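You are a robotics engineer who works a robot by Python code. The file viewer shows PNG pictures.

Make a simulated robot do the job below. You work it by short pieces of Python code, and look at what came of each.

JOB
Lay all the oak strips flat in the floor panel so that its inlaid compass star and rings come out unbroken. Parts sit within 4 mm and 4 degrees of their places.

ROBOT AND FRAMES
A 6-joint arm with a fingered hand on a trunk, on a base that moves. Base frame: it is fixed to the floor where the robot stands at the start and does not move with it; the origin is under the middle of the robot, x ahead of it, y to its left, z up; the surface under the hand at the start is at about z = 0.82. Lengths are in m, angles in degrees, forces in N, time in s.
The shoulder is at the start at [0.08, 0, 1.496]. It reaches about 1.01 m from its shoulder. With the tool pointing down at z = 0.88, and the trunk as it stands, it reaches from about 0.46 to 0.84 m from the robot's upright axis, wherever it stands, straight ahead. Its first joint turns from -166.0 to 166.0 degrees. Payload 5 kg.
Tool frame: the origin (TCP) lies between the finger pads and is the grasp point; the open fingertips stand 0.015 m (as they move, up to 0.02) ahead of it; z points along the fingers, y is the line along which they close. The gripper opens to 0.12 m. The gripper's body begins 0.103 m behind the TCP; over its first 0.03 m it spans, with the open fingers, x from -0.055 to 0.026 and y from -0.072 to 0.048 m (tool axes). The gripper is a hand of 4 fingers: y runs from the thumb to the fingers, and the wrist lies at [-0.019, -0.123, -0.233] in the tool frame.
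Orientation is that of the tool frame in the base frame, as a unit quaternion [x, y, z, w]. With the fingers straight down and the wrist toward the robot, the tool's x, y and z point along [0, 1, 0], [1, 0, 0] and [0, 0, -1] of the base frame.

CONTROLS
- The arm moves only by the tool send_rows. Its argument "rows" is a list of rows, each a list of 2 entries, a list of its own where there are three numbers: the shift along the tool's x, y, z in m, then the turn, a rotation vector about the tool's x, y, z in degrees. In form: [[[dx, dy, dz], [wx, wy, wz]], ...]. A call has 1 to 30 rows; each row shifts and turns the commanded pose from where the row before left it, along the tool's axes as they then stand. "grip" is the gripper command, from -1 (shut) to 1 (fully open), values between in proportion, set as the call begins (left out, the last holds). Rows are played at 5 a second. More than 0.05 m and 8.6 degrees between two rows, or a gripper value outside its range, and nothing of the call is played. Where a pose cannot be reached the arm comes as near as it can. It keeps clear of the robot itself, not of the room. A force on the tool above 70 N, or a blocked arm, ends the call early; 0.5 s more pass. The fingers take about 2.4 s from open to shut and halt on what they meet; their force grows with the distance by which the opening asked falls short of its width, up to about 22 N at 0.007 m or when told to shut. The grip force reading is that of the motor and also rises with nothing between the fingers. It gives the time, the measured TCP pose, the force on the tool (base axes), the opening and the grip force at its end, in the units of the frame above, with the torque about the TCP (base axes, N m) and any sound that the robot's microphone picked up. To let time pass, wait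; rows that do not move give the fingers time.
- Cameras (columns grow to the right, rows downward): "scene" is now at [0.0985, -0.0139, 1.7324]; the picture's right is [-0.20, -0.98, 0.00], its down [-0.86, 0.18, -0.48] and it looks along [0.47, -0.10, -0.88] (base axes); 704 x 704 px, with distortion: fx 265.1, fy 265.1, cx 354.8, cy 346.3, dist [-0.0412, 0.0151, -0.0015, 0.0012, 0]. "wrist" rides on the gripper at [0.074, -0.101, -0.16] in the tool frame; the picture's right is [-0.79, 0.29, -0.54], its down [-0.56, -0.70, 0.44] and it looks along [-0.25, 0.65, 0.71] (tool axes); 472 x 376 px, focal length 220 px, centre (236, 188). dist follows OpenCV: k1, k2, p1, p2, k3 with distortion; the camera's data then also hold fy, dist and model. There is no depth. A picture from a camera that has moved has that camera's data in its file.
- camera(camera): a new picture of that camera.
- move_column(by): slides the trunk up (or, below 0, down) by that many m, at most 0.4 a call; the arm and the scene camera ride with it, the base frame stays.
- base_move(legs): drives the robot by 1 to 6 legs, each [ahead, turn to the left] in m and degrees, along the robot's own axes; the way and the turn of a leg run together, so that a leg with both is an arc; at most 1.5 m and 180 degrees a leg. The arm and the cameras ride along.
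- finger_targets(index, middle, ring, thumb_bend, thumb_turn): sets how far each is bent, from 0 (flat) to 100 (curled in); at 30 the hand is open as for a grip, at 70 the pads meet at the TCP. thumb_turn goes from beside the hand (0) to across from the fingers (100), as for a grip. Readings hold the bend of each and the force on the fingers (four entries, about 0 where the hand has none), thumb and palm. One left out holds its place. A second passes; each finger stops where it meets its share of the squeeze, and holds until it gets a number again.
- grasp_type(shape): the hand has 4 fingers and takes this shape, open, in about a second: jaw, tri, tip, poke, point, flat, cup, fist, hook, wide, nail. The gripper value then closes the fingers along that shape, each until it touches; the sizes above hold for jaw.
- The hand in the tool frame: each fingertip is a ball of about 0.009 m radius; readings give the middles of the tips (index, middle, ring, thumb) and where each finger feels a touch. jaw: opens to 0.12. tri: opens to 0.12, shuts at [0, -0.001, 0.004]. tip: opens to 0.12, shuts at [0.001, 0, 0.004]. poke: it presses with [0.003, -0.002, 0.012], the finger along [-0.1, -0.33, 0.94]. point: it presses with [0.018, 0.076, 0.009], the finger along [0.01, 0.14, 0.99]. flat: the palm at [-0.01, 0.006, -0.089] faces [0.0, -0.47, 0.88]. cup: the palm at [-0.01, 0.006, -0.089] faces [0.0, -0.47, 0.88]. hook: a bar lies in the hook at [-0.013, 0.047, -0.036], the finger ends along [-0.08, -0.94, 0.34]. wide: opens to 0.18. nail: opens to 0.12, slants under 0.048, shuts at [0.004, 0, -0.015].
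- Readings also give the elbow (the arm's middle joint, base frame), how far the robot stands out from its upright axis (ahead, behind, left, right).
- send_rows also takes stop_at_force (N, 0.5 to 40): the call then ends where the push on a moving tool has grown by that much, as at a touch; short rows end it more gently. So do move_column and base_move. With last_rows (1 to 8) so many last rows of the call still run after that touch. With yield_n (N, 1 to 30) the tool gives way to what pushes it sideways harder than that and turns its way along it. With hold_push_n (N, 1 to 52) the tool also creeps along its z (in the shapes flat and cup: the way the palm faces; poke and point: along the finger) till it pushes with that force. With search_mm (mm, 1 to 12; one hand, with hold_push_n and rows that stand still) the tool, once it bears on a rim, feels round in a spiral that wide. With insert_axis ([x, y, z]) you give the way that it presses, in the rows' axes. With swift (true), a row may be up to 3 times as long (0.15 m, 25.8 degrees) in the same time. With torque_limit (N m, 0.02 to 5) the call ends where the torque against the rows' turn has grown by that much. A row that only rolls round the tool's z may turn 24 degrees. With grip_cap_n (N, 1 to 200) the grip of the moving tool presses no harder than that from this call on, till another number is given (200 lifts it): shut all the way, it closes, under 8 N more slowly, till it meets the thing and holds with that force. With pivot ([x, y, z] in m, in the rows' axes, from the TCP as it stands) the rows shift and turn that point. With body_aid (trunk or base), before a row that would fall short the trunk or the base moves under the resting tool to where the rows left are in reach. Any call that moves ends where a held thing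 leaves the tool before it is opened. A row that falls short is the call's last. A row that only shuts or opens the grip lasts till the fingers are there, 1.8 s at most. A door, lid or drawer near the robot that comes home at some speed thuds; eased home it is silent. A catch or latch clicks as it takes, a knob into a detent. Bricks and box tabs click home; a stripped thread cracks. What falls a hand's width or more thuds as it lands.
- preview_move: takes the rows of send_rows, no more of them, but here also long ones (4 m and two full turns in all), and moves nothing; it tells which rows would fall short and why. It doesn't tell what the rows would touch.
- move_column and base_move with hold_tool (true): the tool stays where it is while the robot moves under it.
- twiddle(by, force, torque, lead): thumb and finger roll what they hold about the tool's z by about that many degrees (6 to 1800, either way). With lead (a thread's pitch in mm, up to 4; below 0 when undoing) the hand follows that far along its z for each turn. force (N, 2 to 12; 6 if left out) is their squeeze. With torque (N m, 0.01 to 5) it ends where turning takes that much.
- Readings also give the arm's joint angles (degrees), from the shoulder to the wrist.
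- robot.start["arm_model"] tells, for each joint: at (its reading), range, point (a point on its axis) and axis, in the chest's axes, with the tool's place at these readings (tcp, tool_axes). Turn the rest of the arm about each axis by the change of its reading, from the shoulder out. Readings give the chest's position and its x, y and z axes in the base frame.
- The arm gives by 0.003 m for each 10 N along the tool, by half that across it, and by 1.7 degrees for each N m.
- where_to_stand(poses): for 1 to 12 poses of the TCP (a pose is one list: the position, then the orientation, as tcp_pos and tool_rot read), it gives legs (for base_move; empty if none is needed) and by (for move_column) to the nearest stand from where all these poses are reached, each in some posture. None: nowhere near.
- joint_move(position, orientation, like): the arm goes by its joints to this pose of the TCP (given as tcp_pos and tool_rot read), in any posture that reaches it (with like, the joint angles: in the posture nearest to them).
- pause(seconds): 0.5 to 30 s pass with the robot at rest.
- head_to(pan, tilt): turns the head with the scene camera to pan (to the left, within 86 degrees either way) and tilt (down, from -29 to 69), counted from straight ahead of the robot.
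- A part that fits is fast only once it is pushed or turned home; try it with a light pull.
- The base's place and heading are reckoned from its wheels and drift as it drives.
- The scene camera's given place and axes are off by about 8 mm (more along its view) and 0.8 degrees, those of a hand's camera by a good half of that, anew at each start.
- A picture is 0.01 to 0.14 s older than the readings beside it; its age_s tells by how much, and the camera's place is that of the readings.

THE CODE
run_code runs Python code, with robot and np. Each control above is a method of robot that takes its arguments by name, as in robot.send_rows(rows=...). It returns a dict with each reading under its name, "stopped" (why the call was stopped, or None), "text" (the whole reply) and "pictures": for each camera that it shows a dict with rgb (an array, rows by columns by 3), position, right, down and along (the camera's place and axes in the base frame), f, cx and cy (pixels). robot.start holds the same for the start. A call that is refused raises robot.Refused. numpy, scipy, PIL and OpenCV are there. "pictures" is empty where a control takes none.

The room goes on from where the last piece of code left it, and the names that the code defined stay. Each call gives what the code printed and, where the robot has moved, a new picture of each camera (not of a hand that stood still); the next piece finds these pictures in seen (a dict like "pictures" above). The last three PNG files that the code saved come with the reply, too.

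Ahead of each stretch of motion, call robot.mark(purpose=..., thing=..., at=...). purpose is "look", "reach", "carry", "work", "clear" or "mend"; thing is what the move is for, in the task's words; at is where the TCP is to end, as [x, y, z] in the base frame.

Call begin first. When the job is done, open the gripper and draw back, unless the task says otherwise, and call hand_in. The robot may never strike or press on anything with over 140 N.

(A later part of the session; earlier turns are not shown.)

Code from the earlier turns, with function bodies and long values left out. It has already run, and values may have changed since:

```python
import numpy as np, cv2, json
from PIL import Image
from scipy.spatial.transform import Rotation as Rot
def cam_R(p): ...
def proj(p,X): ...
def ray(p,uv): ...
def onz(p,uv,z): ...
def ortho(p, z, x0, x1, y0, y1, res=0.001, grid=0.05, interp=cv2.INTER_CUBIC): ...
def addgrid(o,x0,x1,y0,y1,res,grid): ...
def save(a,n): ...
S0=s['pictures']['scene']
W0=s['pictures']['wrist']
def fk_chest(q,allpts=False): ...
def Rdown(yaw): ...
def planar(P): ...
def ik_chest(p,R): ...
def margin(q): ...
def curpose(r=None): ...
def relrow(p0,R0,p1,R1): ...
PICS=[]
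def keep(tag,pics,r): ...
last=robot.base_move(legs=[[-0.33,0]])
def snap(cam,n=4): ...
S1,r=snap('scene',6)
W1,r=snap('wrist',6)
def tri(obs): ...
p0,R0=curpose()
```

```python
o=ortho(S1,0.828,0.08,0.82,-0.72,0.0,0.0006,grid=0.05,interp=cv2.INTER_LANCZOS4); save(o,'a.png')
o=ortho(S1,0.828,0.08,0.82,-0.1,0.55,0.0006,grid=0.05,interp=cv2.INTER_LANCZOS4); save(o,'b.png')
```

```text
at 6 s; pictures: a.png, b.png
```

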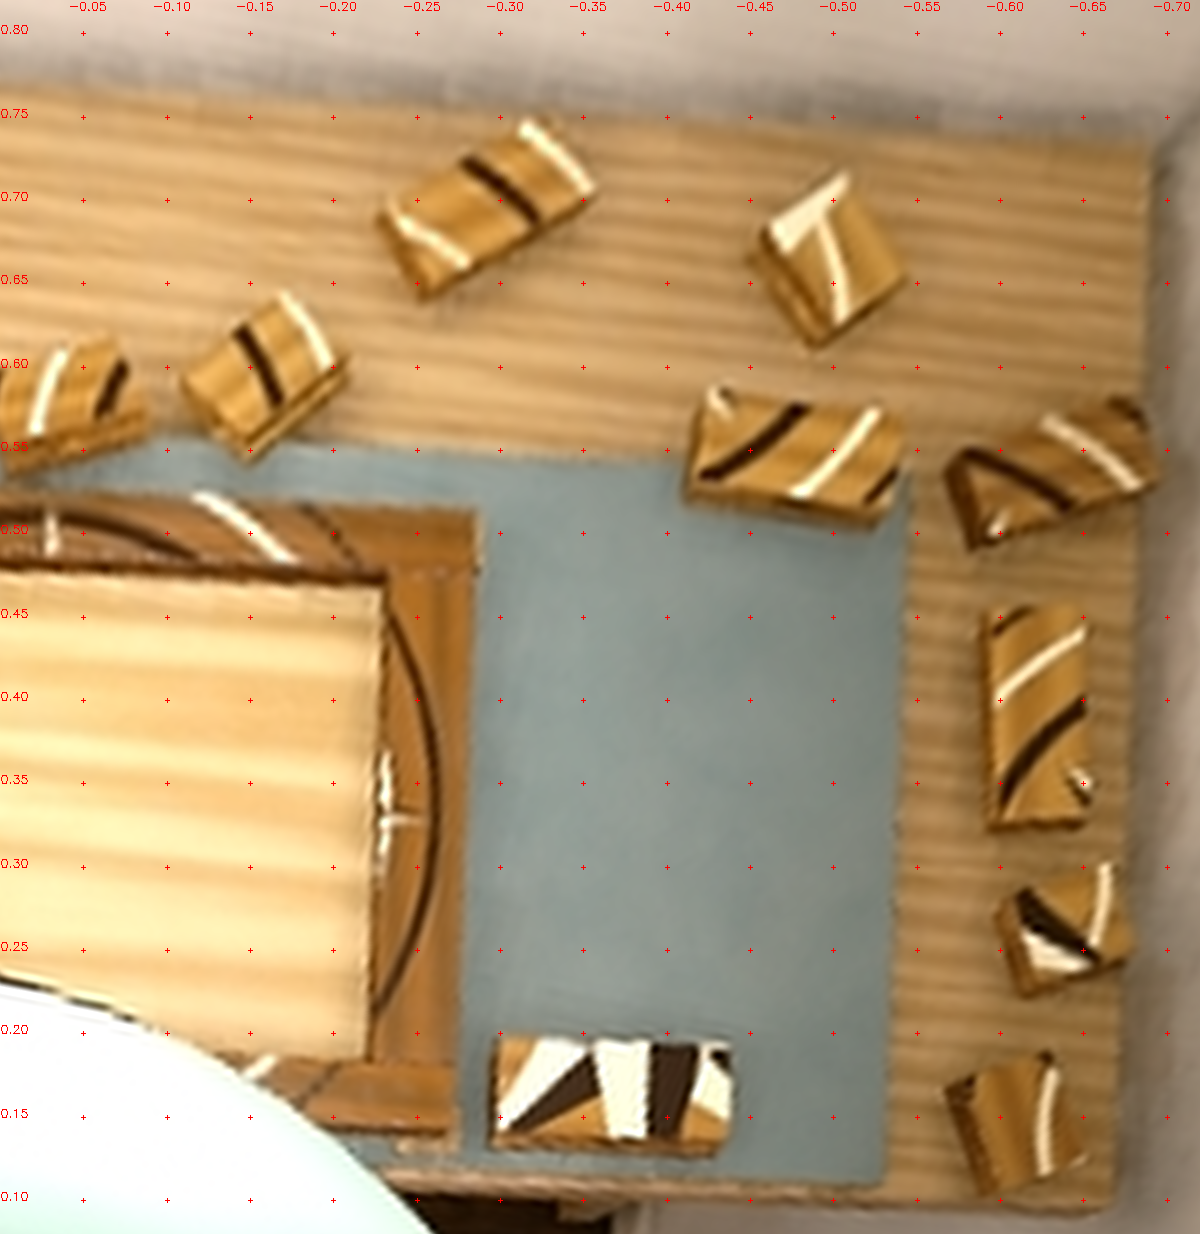

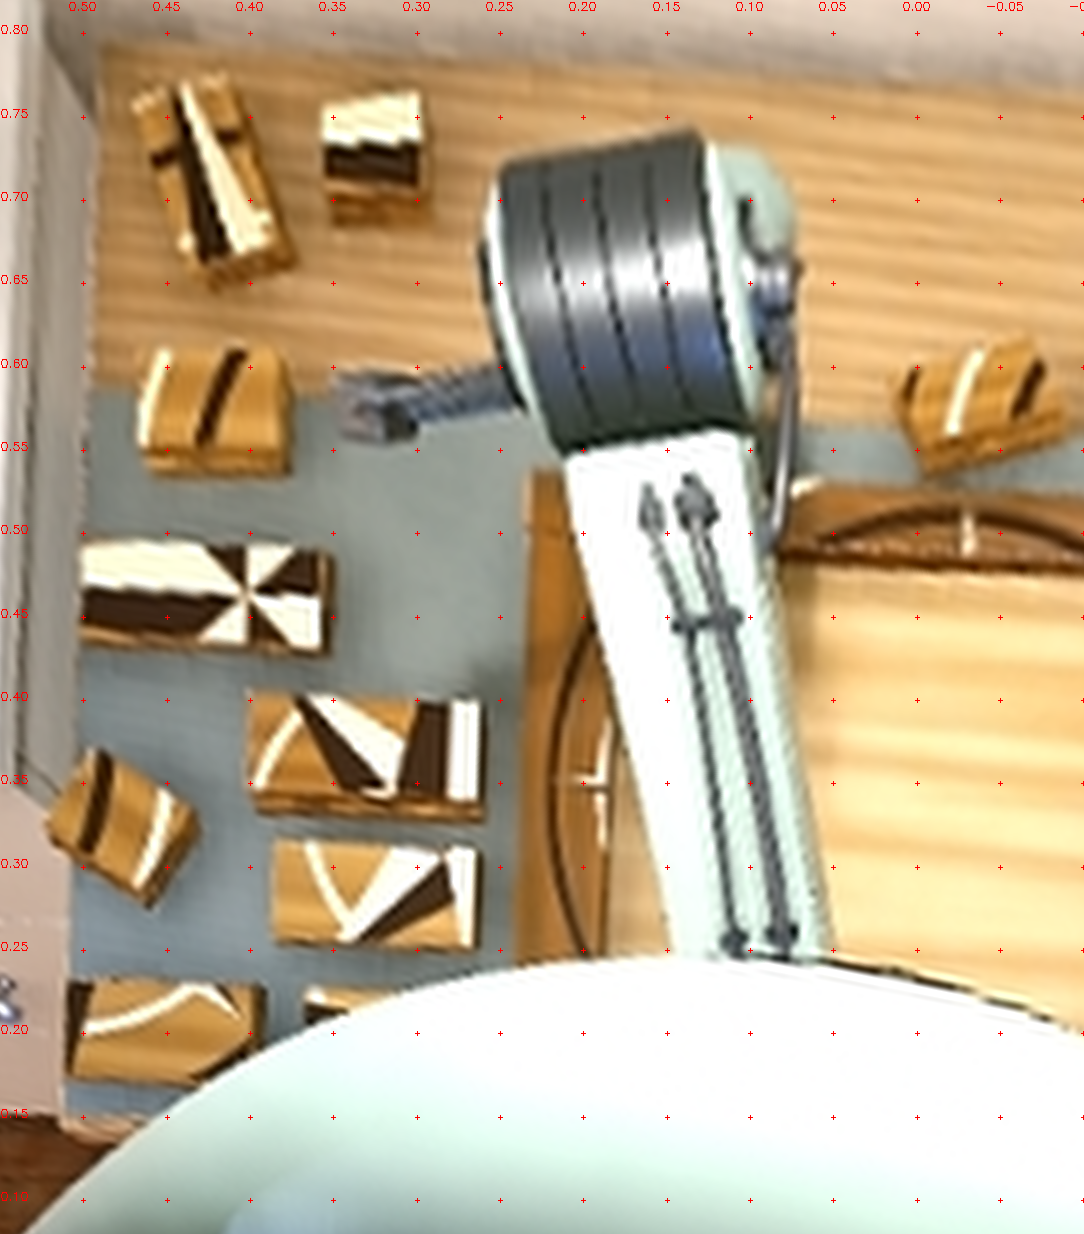

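```python
import time
def chest(r=None):
    r=r or last
    return np.array(r['chest position'],float),np.array(r['chest axes'],float).T
def ik(p,R,c=None,C=None):
    if c is None: c,C=chest()
    if C is None: C=np.eye(3)
    o=ik_chest(C.T@(np.array(p)-c),C.T@R)
    return o[0] if o else None
c,C=chest(); p0,R0=curpose()
t0=time.time()
for az in(0,15,30,45,60,-15,-30,-45,-60):
    lo,hi=0.25,0.55
    for it in range(5):
        m=(lo+hi)/2; P=c+[0.08+(m-0.08)*np.cos(np.radians(az)),(m-0.08)*np.sin(np.radians(az)),0]; P[2]=0.86
        tx=robot.preview_move(rows=[relrow(p0,R0,P,Rdown(az))])['text']
        if tx.startswith('every'): hi=m; Pb=P
        else: lo=m
    print(az,round(hi,3),ik(Pb,Rdown(az)).round(1),round(time.time()-t0,1))
```

```text
0 0.466 [  4.5 -16.5   0.  112.6   3.  -59.3  -5. ] 0.8
15 0.466 [-10.5 -16.5   0.  112.7   3.  -59.3  -5. ] 1.7
30 0.466 [-25.5 -16.5   0.  112.7   3.  -59.3  -5. ] 2.6
45 0.466 [-40.5 -16.5   0.  112.7   3.  -59.3  -5. ] 3.5
60 0.456 [-55.4 -17.9   0.  113.7   3.1 -58.9  -5.2] 4.5
-15 0.466 [ 19.5 -16.5   0.  112.6   3.  -59.3  -5. ] 5.4
-30 0.466 [ 34.5 -16.5   0.  112.6   3.  -59.3  -4.9] 6.3
-45 0.475 [ 49.3 -15.2   0.  111.6   2.9 -59.5  -4.7] 7.5
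-60 0.513 [ 63.8  -9.9   0.  107.1   2.5 -60.3  -4.1] 8.6
at 6 s; pictures: scene, wrist
```

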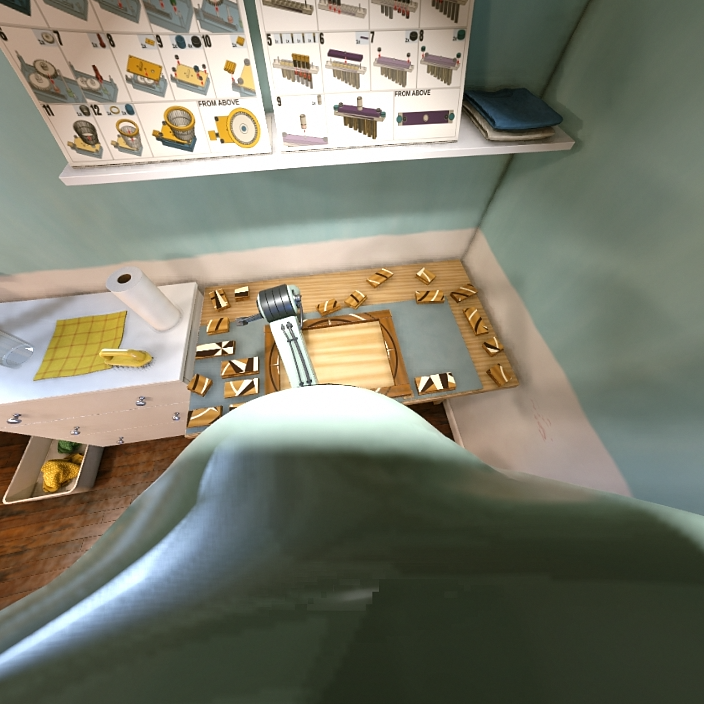

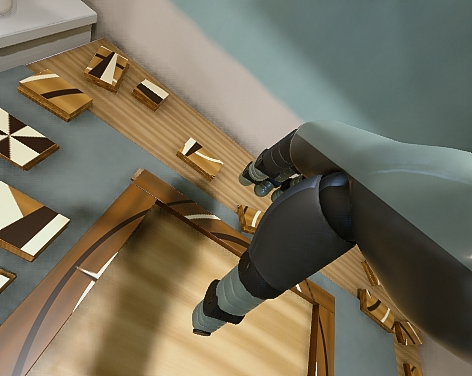

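```python
def q_ok(q,m=2.0):
    if q is None: return False
    if margin(q)<m: return False
    lim=-15.5 if q[0]<46 else -15.5+(q[0]-46)*0.4
    return q[1]>lim
def yaw_of(R): return np.degrees(np.arctan2(R[1,1],R[0,1]))
def make_path(wps,vmax=0.044,wmax=8.0,blend=0.04,acc=0.016,start=None):
    """wps: list of (pos,yaw[,tiltvec]); returns list of (p,R)"""
    p0,R0=start or curpose(); y0=yaw_of(R0)
    t0=np.degrees(Rot.from_matrix(R0@Rdown(y0).T).as_rotvec())
    V=[np.r_[p0,y0,t0]]
    for w in wps: V.append(np.r_[w[0],w[1],w[2] if len(w)>2 else [0,0,0]])
    V=np.array(V,float); k=vmax/wmax
    def dist(a,b): return max(np.linalg.norm(a[:3]-b[:3]),k*np.linalg.norm(a[3:]-b[3:]))
    D=[V[0]]
    for i in range(1,len(V)-1):
        la,lb=max(dist(V[i-1],V[i]),1e-9),max(dist(V[i],V[i+1]),1e-9)
        a=V[i]+(V[i-1]-V[i])*min(0.5,blend/la); b=V[i]+(V[i+1]-V[i])*min(0.5,blend/lb)
        for t in np.linspace(0,1,12): D.append((1-t)**2*a+2*t*(1-t)*V[i]+t*t*b)
    D.append(V[-1]); D=np.array(D)
    S=np.r_[0,np.cumsum([dist(D[i],D[i+1]) for i in range(len(D)-1)])]; L=S[-1]
    n=1
    while True:
        st=np.array([min(vmax,acc*(i+0.6),acc*(n-i-0.5)) for i in range(n)])
        if st.sum()>=L: break
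        n+=1
    ss=np.cumsum(st)/st.sum()*L
    out=[]
    for x in ss:
        v=np.array([np.interp(x,S,D[:,j]) for j in range(7)])
        out.append((v[:3],Rot.from_rotvec(np.radians(v[4:])).as_matrix()@Rdown(v[3])))
    return out
def rows_of(path,start=None):
    p0,R0=start or curpose(); rows=[]
    for p,R in path: rows.append(relrow(p0,R0,p,R)); p0,R0=p,R
    return rows
def check_path(path,c=None,C=None):
    bad=[]
    for i,(p,R) in enumerate(path):
        q=ik(p,R,c,C)
        if not q_ok(q,0.5): bad.append((i,p.round(3),None if q is None else q.round(0)))
    return bad
def brief(r):
    print({k:r.get(k) for k in('t','stopped','tcp_pos','wrist_force','gripper_width','grasp_force','joint angles','robot x, y, heading','chest position')},'yaw %.2f'%yaw_of(curpose(r)[1]))
    ex=[l for l in r['text'].split('\n') if l.split(':')[0] not in('t','tcp_pos','tool_rot','wrist_force','wrist_torque','gripper_width','grasp_force','shape','bend','finger forces','fingertips','joint angles','elbow','trunk travel left (down, up)','robot x, y, heading','stands out','chest position','chest axes','head pan, tilt','stops so far')]
    if ex: print('   ',ex)
def go(wps,grip=None,quiet=False,pathkw={},force=False,**kw):
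    global last
    path=make_path(wps,**pathkw); bad=check_path(path)
    if bad and not force: raise RuntimeError('out of reach: %s'%bad[:4])
    rows=rows_of(path)
    for i in range(0,len(rows),30):
        k=dict(kw)
        if grip is not None and i==0: k['grip']=grip
        last=robot.send_rows(rows=rows[i:i+30],**k)
        if last['stopped']: break
    if not quiet or last['stopped']: brief(last)
    return last
robot.mark(purpose='look',thing='oak strips at the near left',at=[0.22,0.22,0.97])
go([([0.22,0.22,0.97],25)])
S2,_=snap('scene',4); W2,_=snap('wrist',6)
keep('look1',{'scene':S2,'wrist':W2},last)
save(ortho(W2,0.84,0.1,0.6,0.0,0.6,0.0005),'a.png')
save(ortho(S2,0.828,0.1,0.8,-0.35,0.35,0.0006),'b.png')
```

```text
{'t': 8.3, 'stopped': None, 'tcp_pos': [0.2205, 0.2182, 0.9681], 'wrist_force': [-0.1, -0.6, 0.1], 'gripper_width': 0.1196, 'grasp_force': 0.0, 'joint angles': [-30.7, -9.9, 0.0, 125.9, -3.5, -79.1, 5.2], 'robot x, y, heading': [-0.2094, -0.0005, -0.1], 'chest position': [-0.2111, -0.0004, 1.4963]} yaw 25.22
    ["joints allow a turn about the tool's z of: [70.0, -90.0]"]
at 8 s; pictures: scene, wrist, a.png, b.png
```

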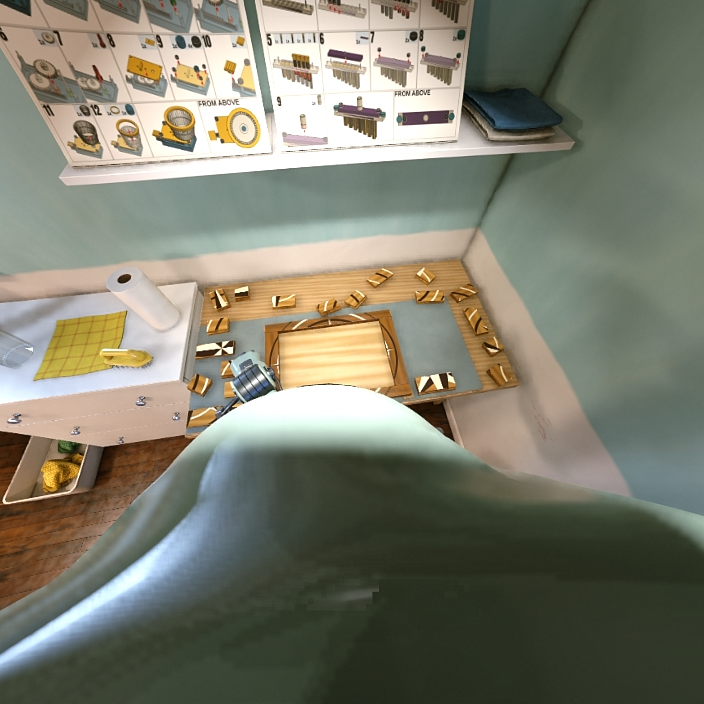

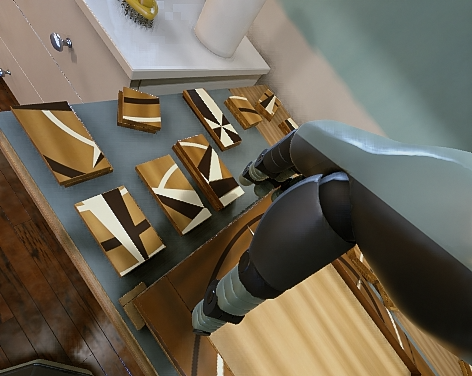

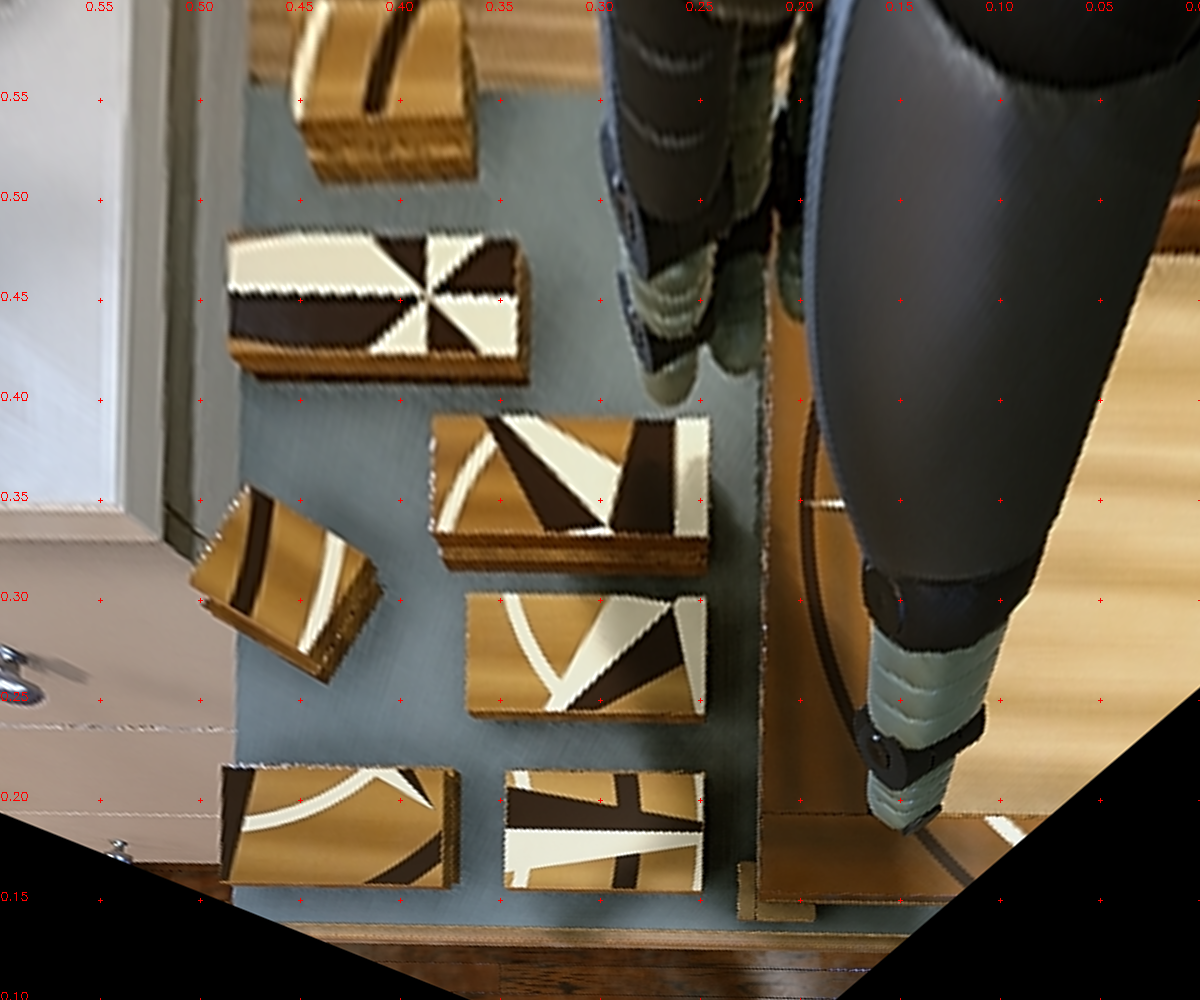

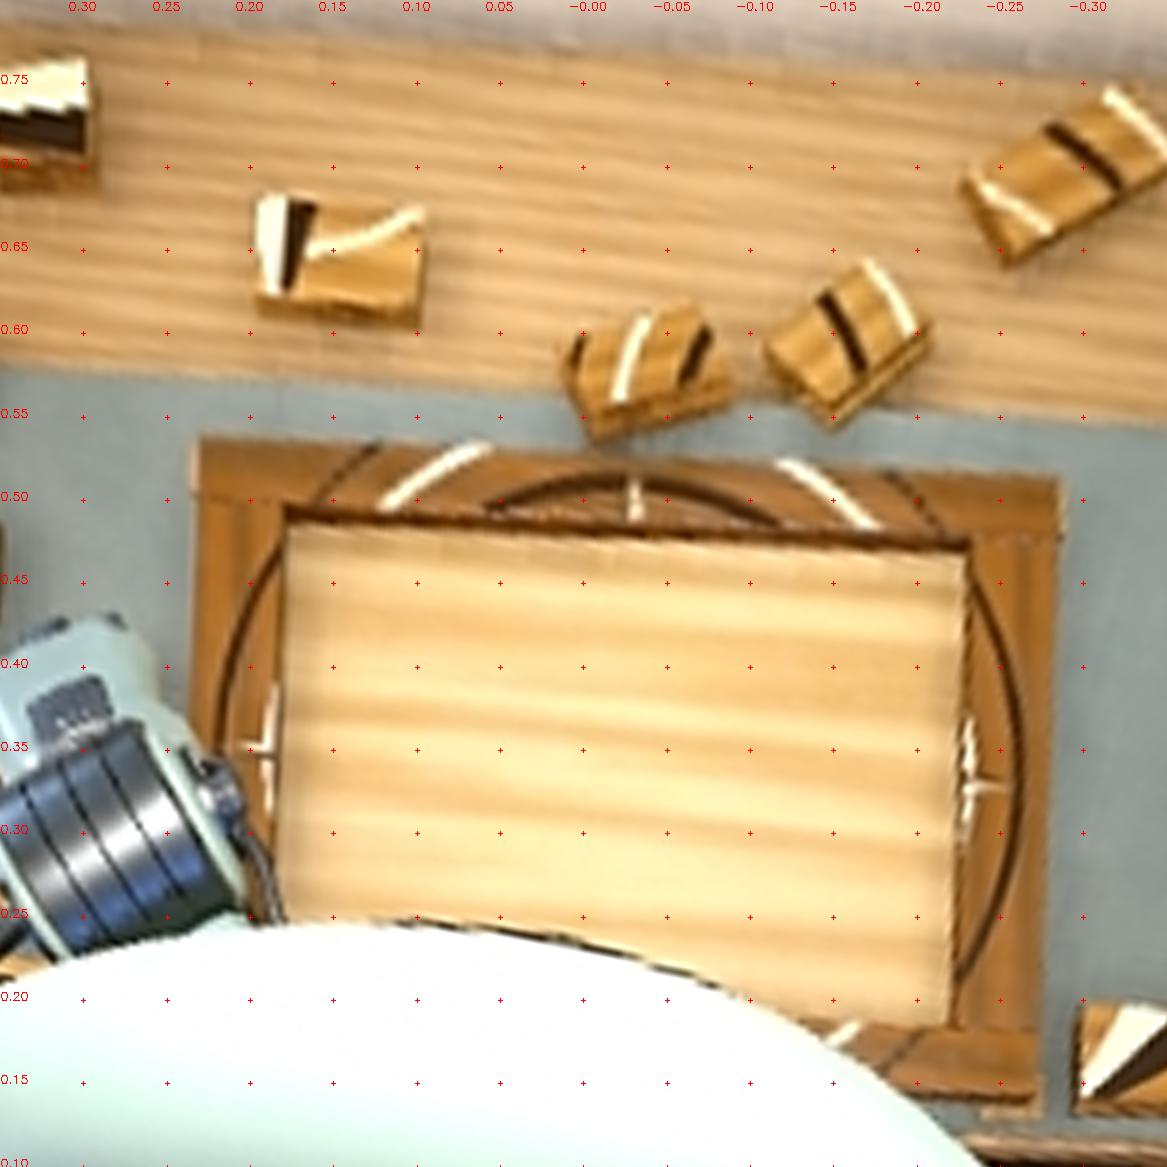

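```python
def zoom(p,u0,u1,v0,v1,k,gain=1.0):
    a=np.array(Image.fromarray(p['rgb'][v0:v1,u0:u1]).resize(((u1-u0)*k,(v1-v0)*k),Image.BICUBIC)).astype(float)
    return (255*np.clip(a/255,0,1)**(1/gain)).astype(np.uint8)
save(zoom(W2,0,280,70,290,6,1.3),'a.png')
save(zoom(W1,0,240,30,290,6,1.3),'b.png')
save(zoom(W0,0,420,60,376,4,1.3),'c.png')
print(W2['position'])
```

```text
[0.0985 0.2405 1.128 ]
at 8 s; pictures: a.png, b.png, c.png
```

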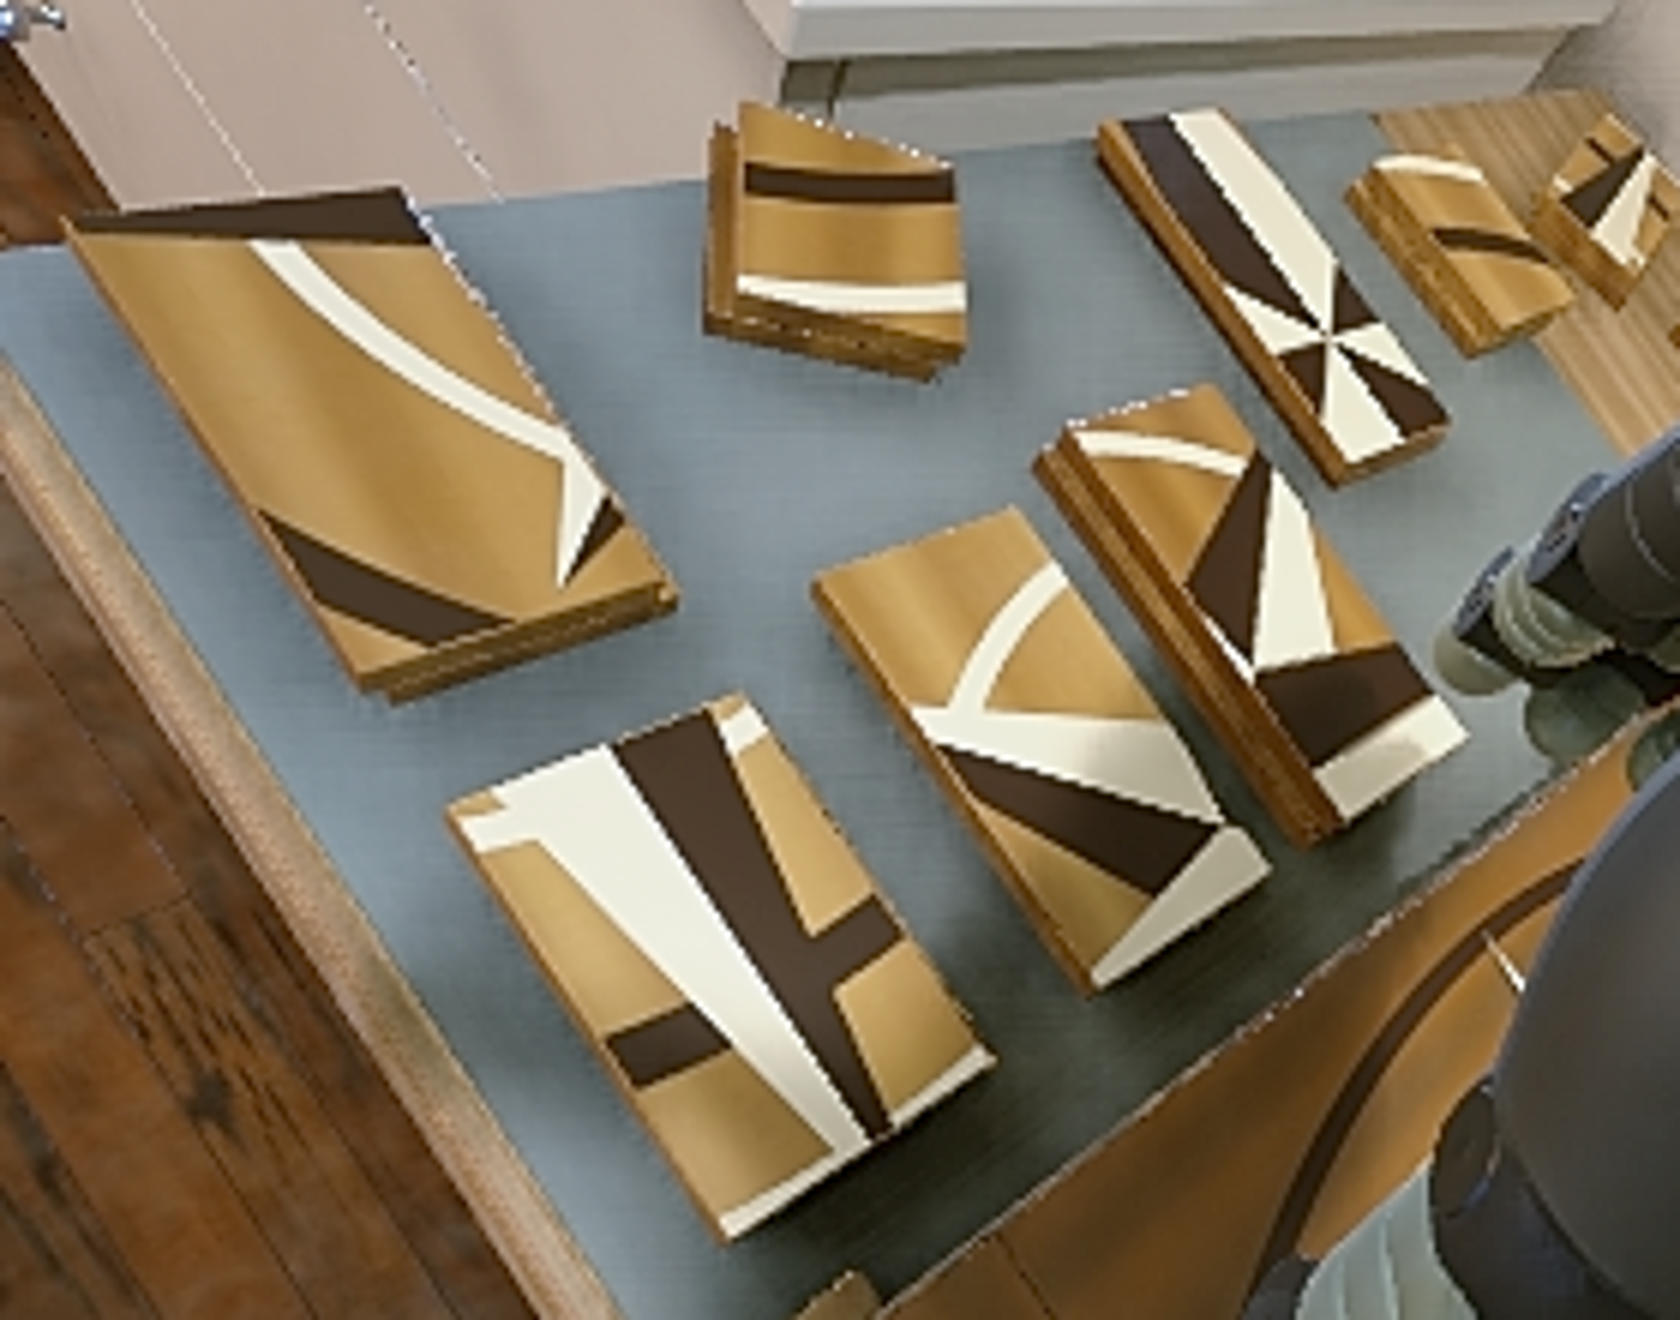

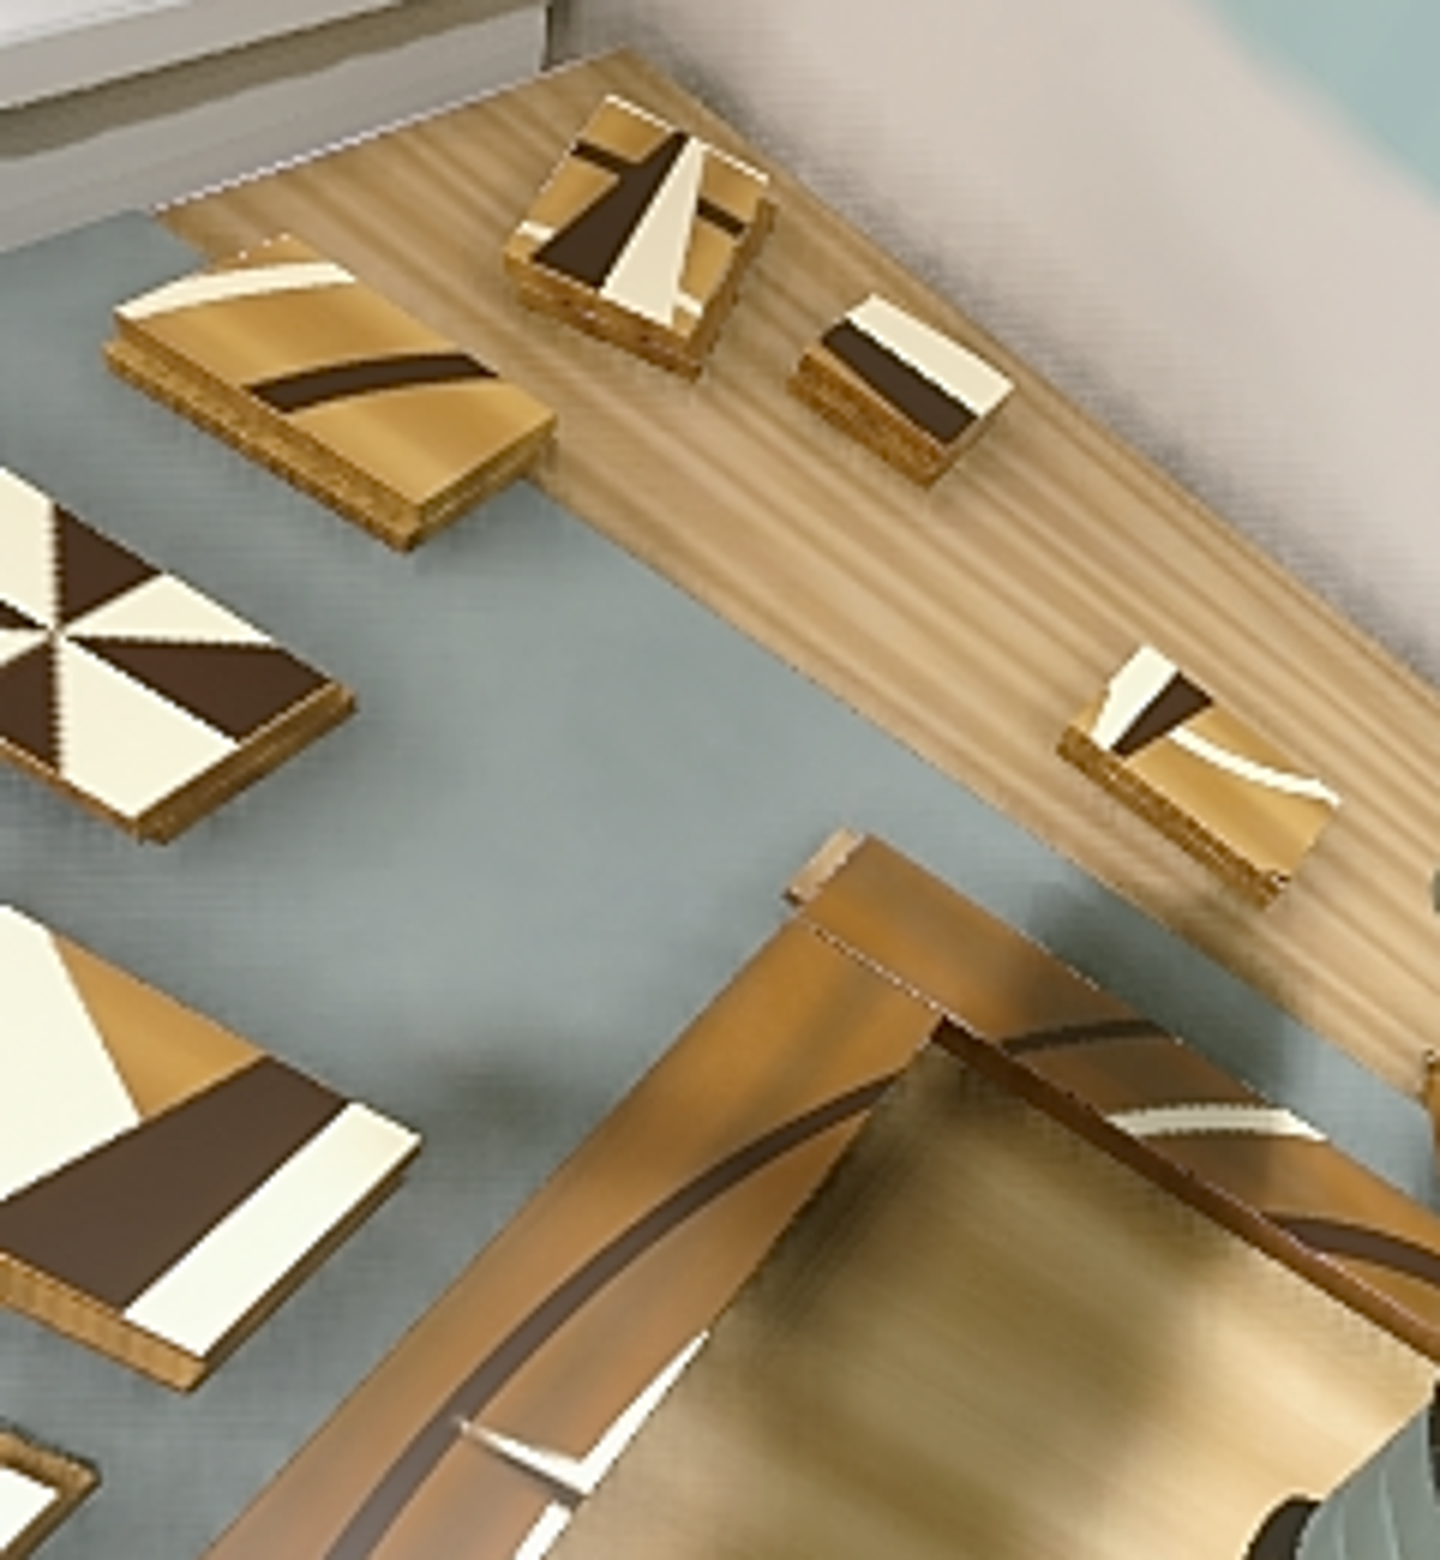

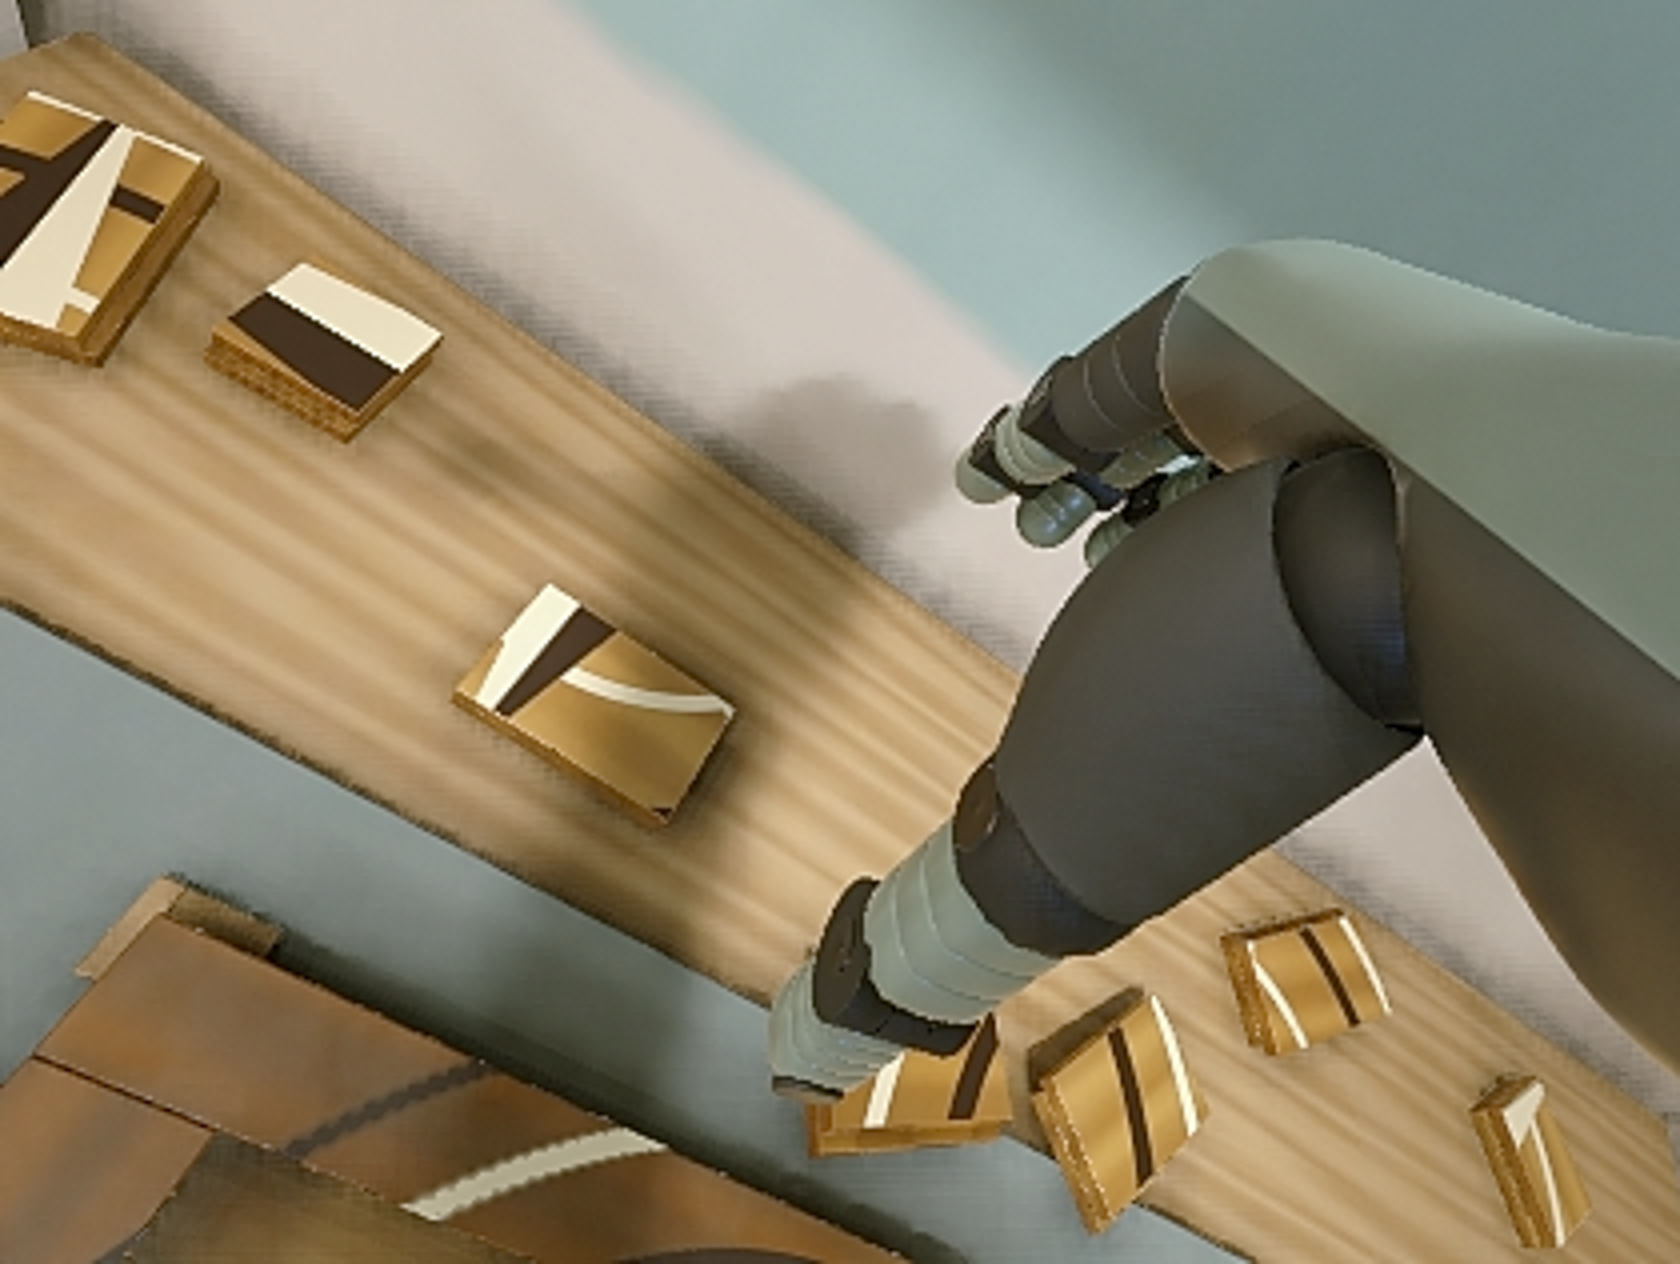

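```python
from scipy.optimize import least_squares
from scipy.ndimage import map_coordinates, gaussian_filter, gaussian_filter1d
PP=dict(Ru=0.238,Rv=0.171,a=0.0335,d=0.104,b=0.051,r1=0.118,w1=0.009,r2=0.167,w2=0.011,r3=0.206,w3=0.009,r4=0.238,w4=0.007)
def pattern(u,v,P=None):
    P=P or PP
    u=np.asarray(u,float); v=np.asarray(v,float); r=np.hypot(u,v); lab=np.zeros(u.shape,int)
    for i,c in((1,1),(2,2),(3,1),(4,2)): lab[np.abs(r-P['r%d'%i])<P['w%d'%i]/2]=c
    for k in range(4):
        an=np.pi/4+k*np.pi/2; al=u*np.cos(an)+v*np.sin(an); ac=-u*np.sin(an)+v*np.cos(an)
        T=P['d']*2**.5; B=P['b']/2**.5
        m=(al>=np.abs(ac))&(np.abs(ac)<=B*(T-al)/(T-B)); lab[m]=np.where(ac[m]<0,1,2)
    for k in range(4):
        an=k*np.pi/2; al=u*np.cos(an)+v*np.sin(an); ac=-u*np.sin(an)+v*np.cos(an)
        T=P['Ru'] if k%2==0 else P['Rv']; B=P['a']
        m=(al>=np.abs(ac))&(np.abs(ac)<=B*(T-al)/(T-B)); lab[m]=np.where(ac[m]<0,1,2)
    return lab
def prims(P):
    L=[]
    for k in range(4):
        for an,T,B,main in((np.pi/4+k*np.pi/2,P['d']*2**.5,P['b']/2**.5,0),(k*np.pi/2,P['Ru'] if k%2==0 else P['Rv'],P['a'],1)):
            e=np.array([np.cos(an),np.sin(an)]); n=np.array([-e[1],e[0]])
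            L.append((B*e+B*n,T*e)); L.append((B*e-B*n,T*e))
            L.append((0*e,T*e))
    Cc=[P['r%d'%i]+sg*P['w%d'%i]/2 for i in(1,2,3,4) for sg in(-1,1)]
    return L,Cc
def prim_arrays(P):
    L,Cc=prims(P); N=[];D=[]
    for a,b in L:
        t=(b-a)/np.linalg.norm(b-a); n=np.array([-t[1],t[0]]); N.append(n); D.append(n@a)
    return np.array(N),np.array(D),np.array(Cc)
def pat_samples(P,step=0.002):
    L,Cc=prims(P); out=[]
    for i,(a,b) in enumerate(L):
        l=np.linalg.norm(b-a); t=(b-a)/l; n=np.array([-t[1],t[0]]); ss=np.arange(step/2,l,step)
        out.append(np.c_[a+ss[:,None]*t,np.tile(n,(len(ss),1)),np.full(len(ss),i)])
    for i,r in enumerate(Cc):
        an=np.arange(0,2*np.pi,step/r); e=np.c_[np.cos(an),np.sin(an)]
        out.append(np.c_[e*r,e,np.full(len(an),100+i)])
    S=np.vstack(out); p=S[:,:2]; n=S[:,2:4]; t=np.c_[-n[:,1],n[:,0]]
    lm=pattern(*(p-n*3e-4).T,P); lp=pattern(*(p+n*3e-4).T,P); ok=lm!=lp
    for dn in(0.0012,0.003):
        for dt in(-0.0015,0,0.0015):
            ok&=(pattern(*(p-n*dn+t*dt).T,P)==lm)&(pattern(*(p+n*dn+t*dt).T,P)==lp)
    return np.c_[S,lm,lp][ok]
PS=pat_samples(PP); print(PS.shape)
PITCH=0.058
def mk(row,u0,u1,x,y,phi): return dict(row=row,u0=u0,u1=u1,v0=(3-row)*PITCH-0.0285,v1=(3-row)*PITCH+0.0285,x=x,y=y,phi=phi,z=0.838)
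PC=dict(Q=mk(5,-.204,-.072,.395,-.625,-90),N=mk(5,-.072,.003,.665,-.50,-50),H=mk(5,.003,.118,.186,.434,0),K=mk(5,.118,.204,.578,-.035,197),
 G=mk(4,-.204,-.137,.316,.46,147),F=mk(4,-.137,-.017,.273,.307,0),E=mk(4,-.017,.12,.363,.315,180),C=mk(4,.12,.204,.57,.41,180),
 A=mk(3,-.204,-.102,.70,.415,-71),D=mk(3,-.102,.045,.452,.413,0),B=mk(3,.045,.106,.715,.32,185),I=mk(3,.106,.204,.185,.298,0),
 L=mk(2,-.204,-.12,.60,-.16,220),R=mk(2,-.12,-.05,.265,-.645,200),T=mk(2,-.05,.09,.168,-.368,180),M=mk(2,.09,.204,.70,-.295,210),
 O=mk(1,-.204,-.085,.55,-.48,175),J=mk(1,-.085,.018,.64,.14,178),S=mk(1,.018,.088,.15,-.612,-70),P=mk(1,.088,.204,.54,-.635,20))
PAN=dict(x=0.336,y=-0.04,phi=-0.7,z=0.845,uL=-0.205,uR=0.205,vN=-0.145,vF=0.145,oL=-0.257,oR=0.257,oN=-0.187,oF=0.187)
def axes(phi):
    a=np.radians(phi); return np.array([np.sin(a),-np.cos(a),0]),np.array([np.cos(a),np.sin(a),0])
def cen(o): return np.array([(o['u0']+o['u1'])/2,(o['v0']+o['v1'])/2]) if 'u0' in o else np.zeros(2)
def obj_T(o):
    U,V=axes(o['phi']); M=np.c_[U,V,[0,0,1]]
    if 'tilt' in o: M=M@Rot.from_rotvec(np.radians([o['tilt'][0],o['tilt'][1],0])).as_matrix()
    c=o.get('ref',cen(o))
    return M,np.array([o['x'],o['y'],o['z']])-M[:,:2]@c
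def o2w(o,uv,dz=0):
    M,t=obj_T(o); return np.asarray(uv)@M[:,:2].T+t+dz*M[:,2]
COL=np.array([[200,145,70],[245,240,220],[70,45,35]],np.uint8)
def tile(p,o,m=0.02,res=0.0006,L=0.19):
    c=cen(o); us=c[0]+np.arange(-L/2,L/2,res); vs=c[1]+np.arange(0.0285+m,-0.0285-m,-res)
    Uu,Vv=np.meshgrid(us,vs); uv=proj(p,o2w(o,np.stack([Uu,Vv],-1))).astype(np.float32)
    a=cv2.remap(p['rgb'],uv[...,0],uv[...,1],cv2.INTER_CUBIC)
    b=COL[pattern(Uu,Vv)].copy(); b[(Uu<o['u0'])|(Uu>o['u1'])|(Vv<o['v0'])|(Vv>o['v1'])]=(110,130,135)
    return a,b
def sheet(view):
    rows=[]
    for r in range(1,6):
        ks=sorted([k for k in PC if PC[k]['row']==r],key=lambda k:PC[k]['u0']); A_=[];B_=[]
        for k in ks:
            p,o=view(k); a,b=tile(p,o,res=0.0007); a=a.copy(); cv2.putText(a,k,(3,18),0,0.7,(255,0,0),2); A_.append(a);B_.append(b)
        rows+= [np.hstack(A_),np.hstack(B_)]
    return np.vstack(rows)
def v0(k):
    o=dict(PC[k])
    if k in 'HIFEGD': return W2,o
    if k in 'CABJ': return W1,o
    o['z']=0.828; return S2,o
save(sheet(v0),'a.png')
```

```text
(5623, 7)
at 8 s; pictures: a.png
```

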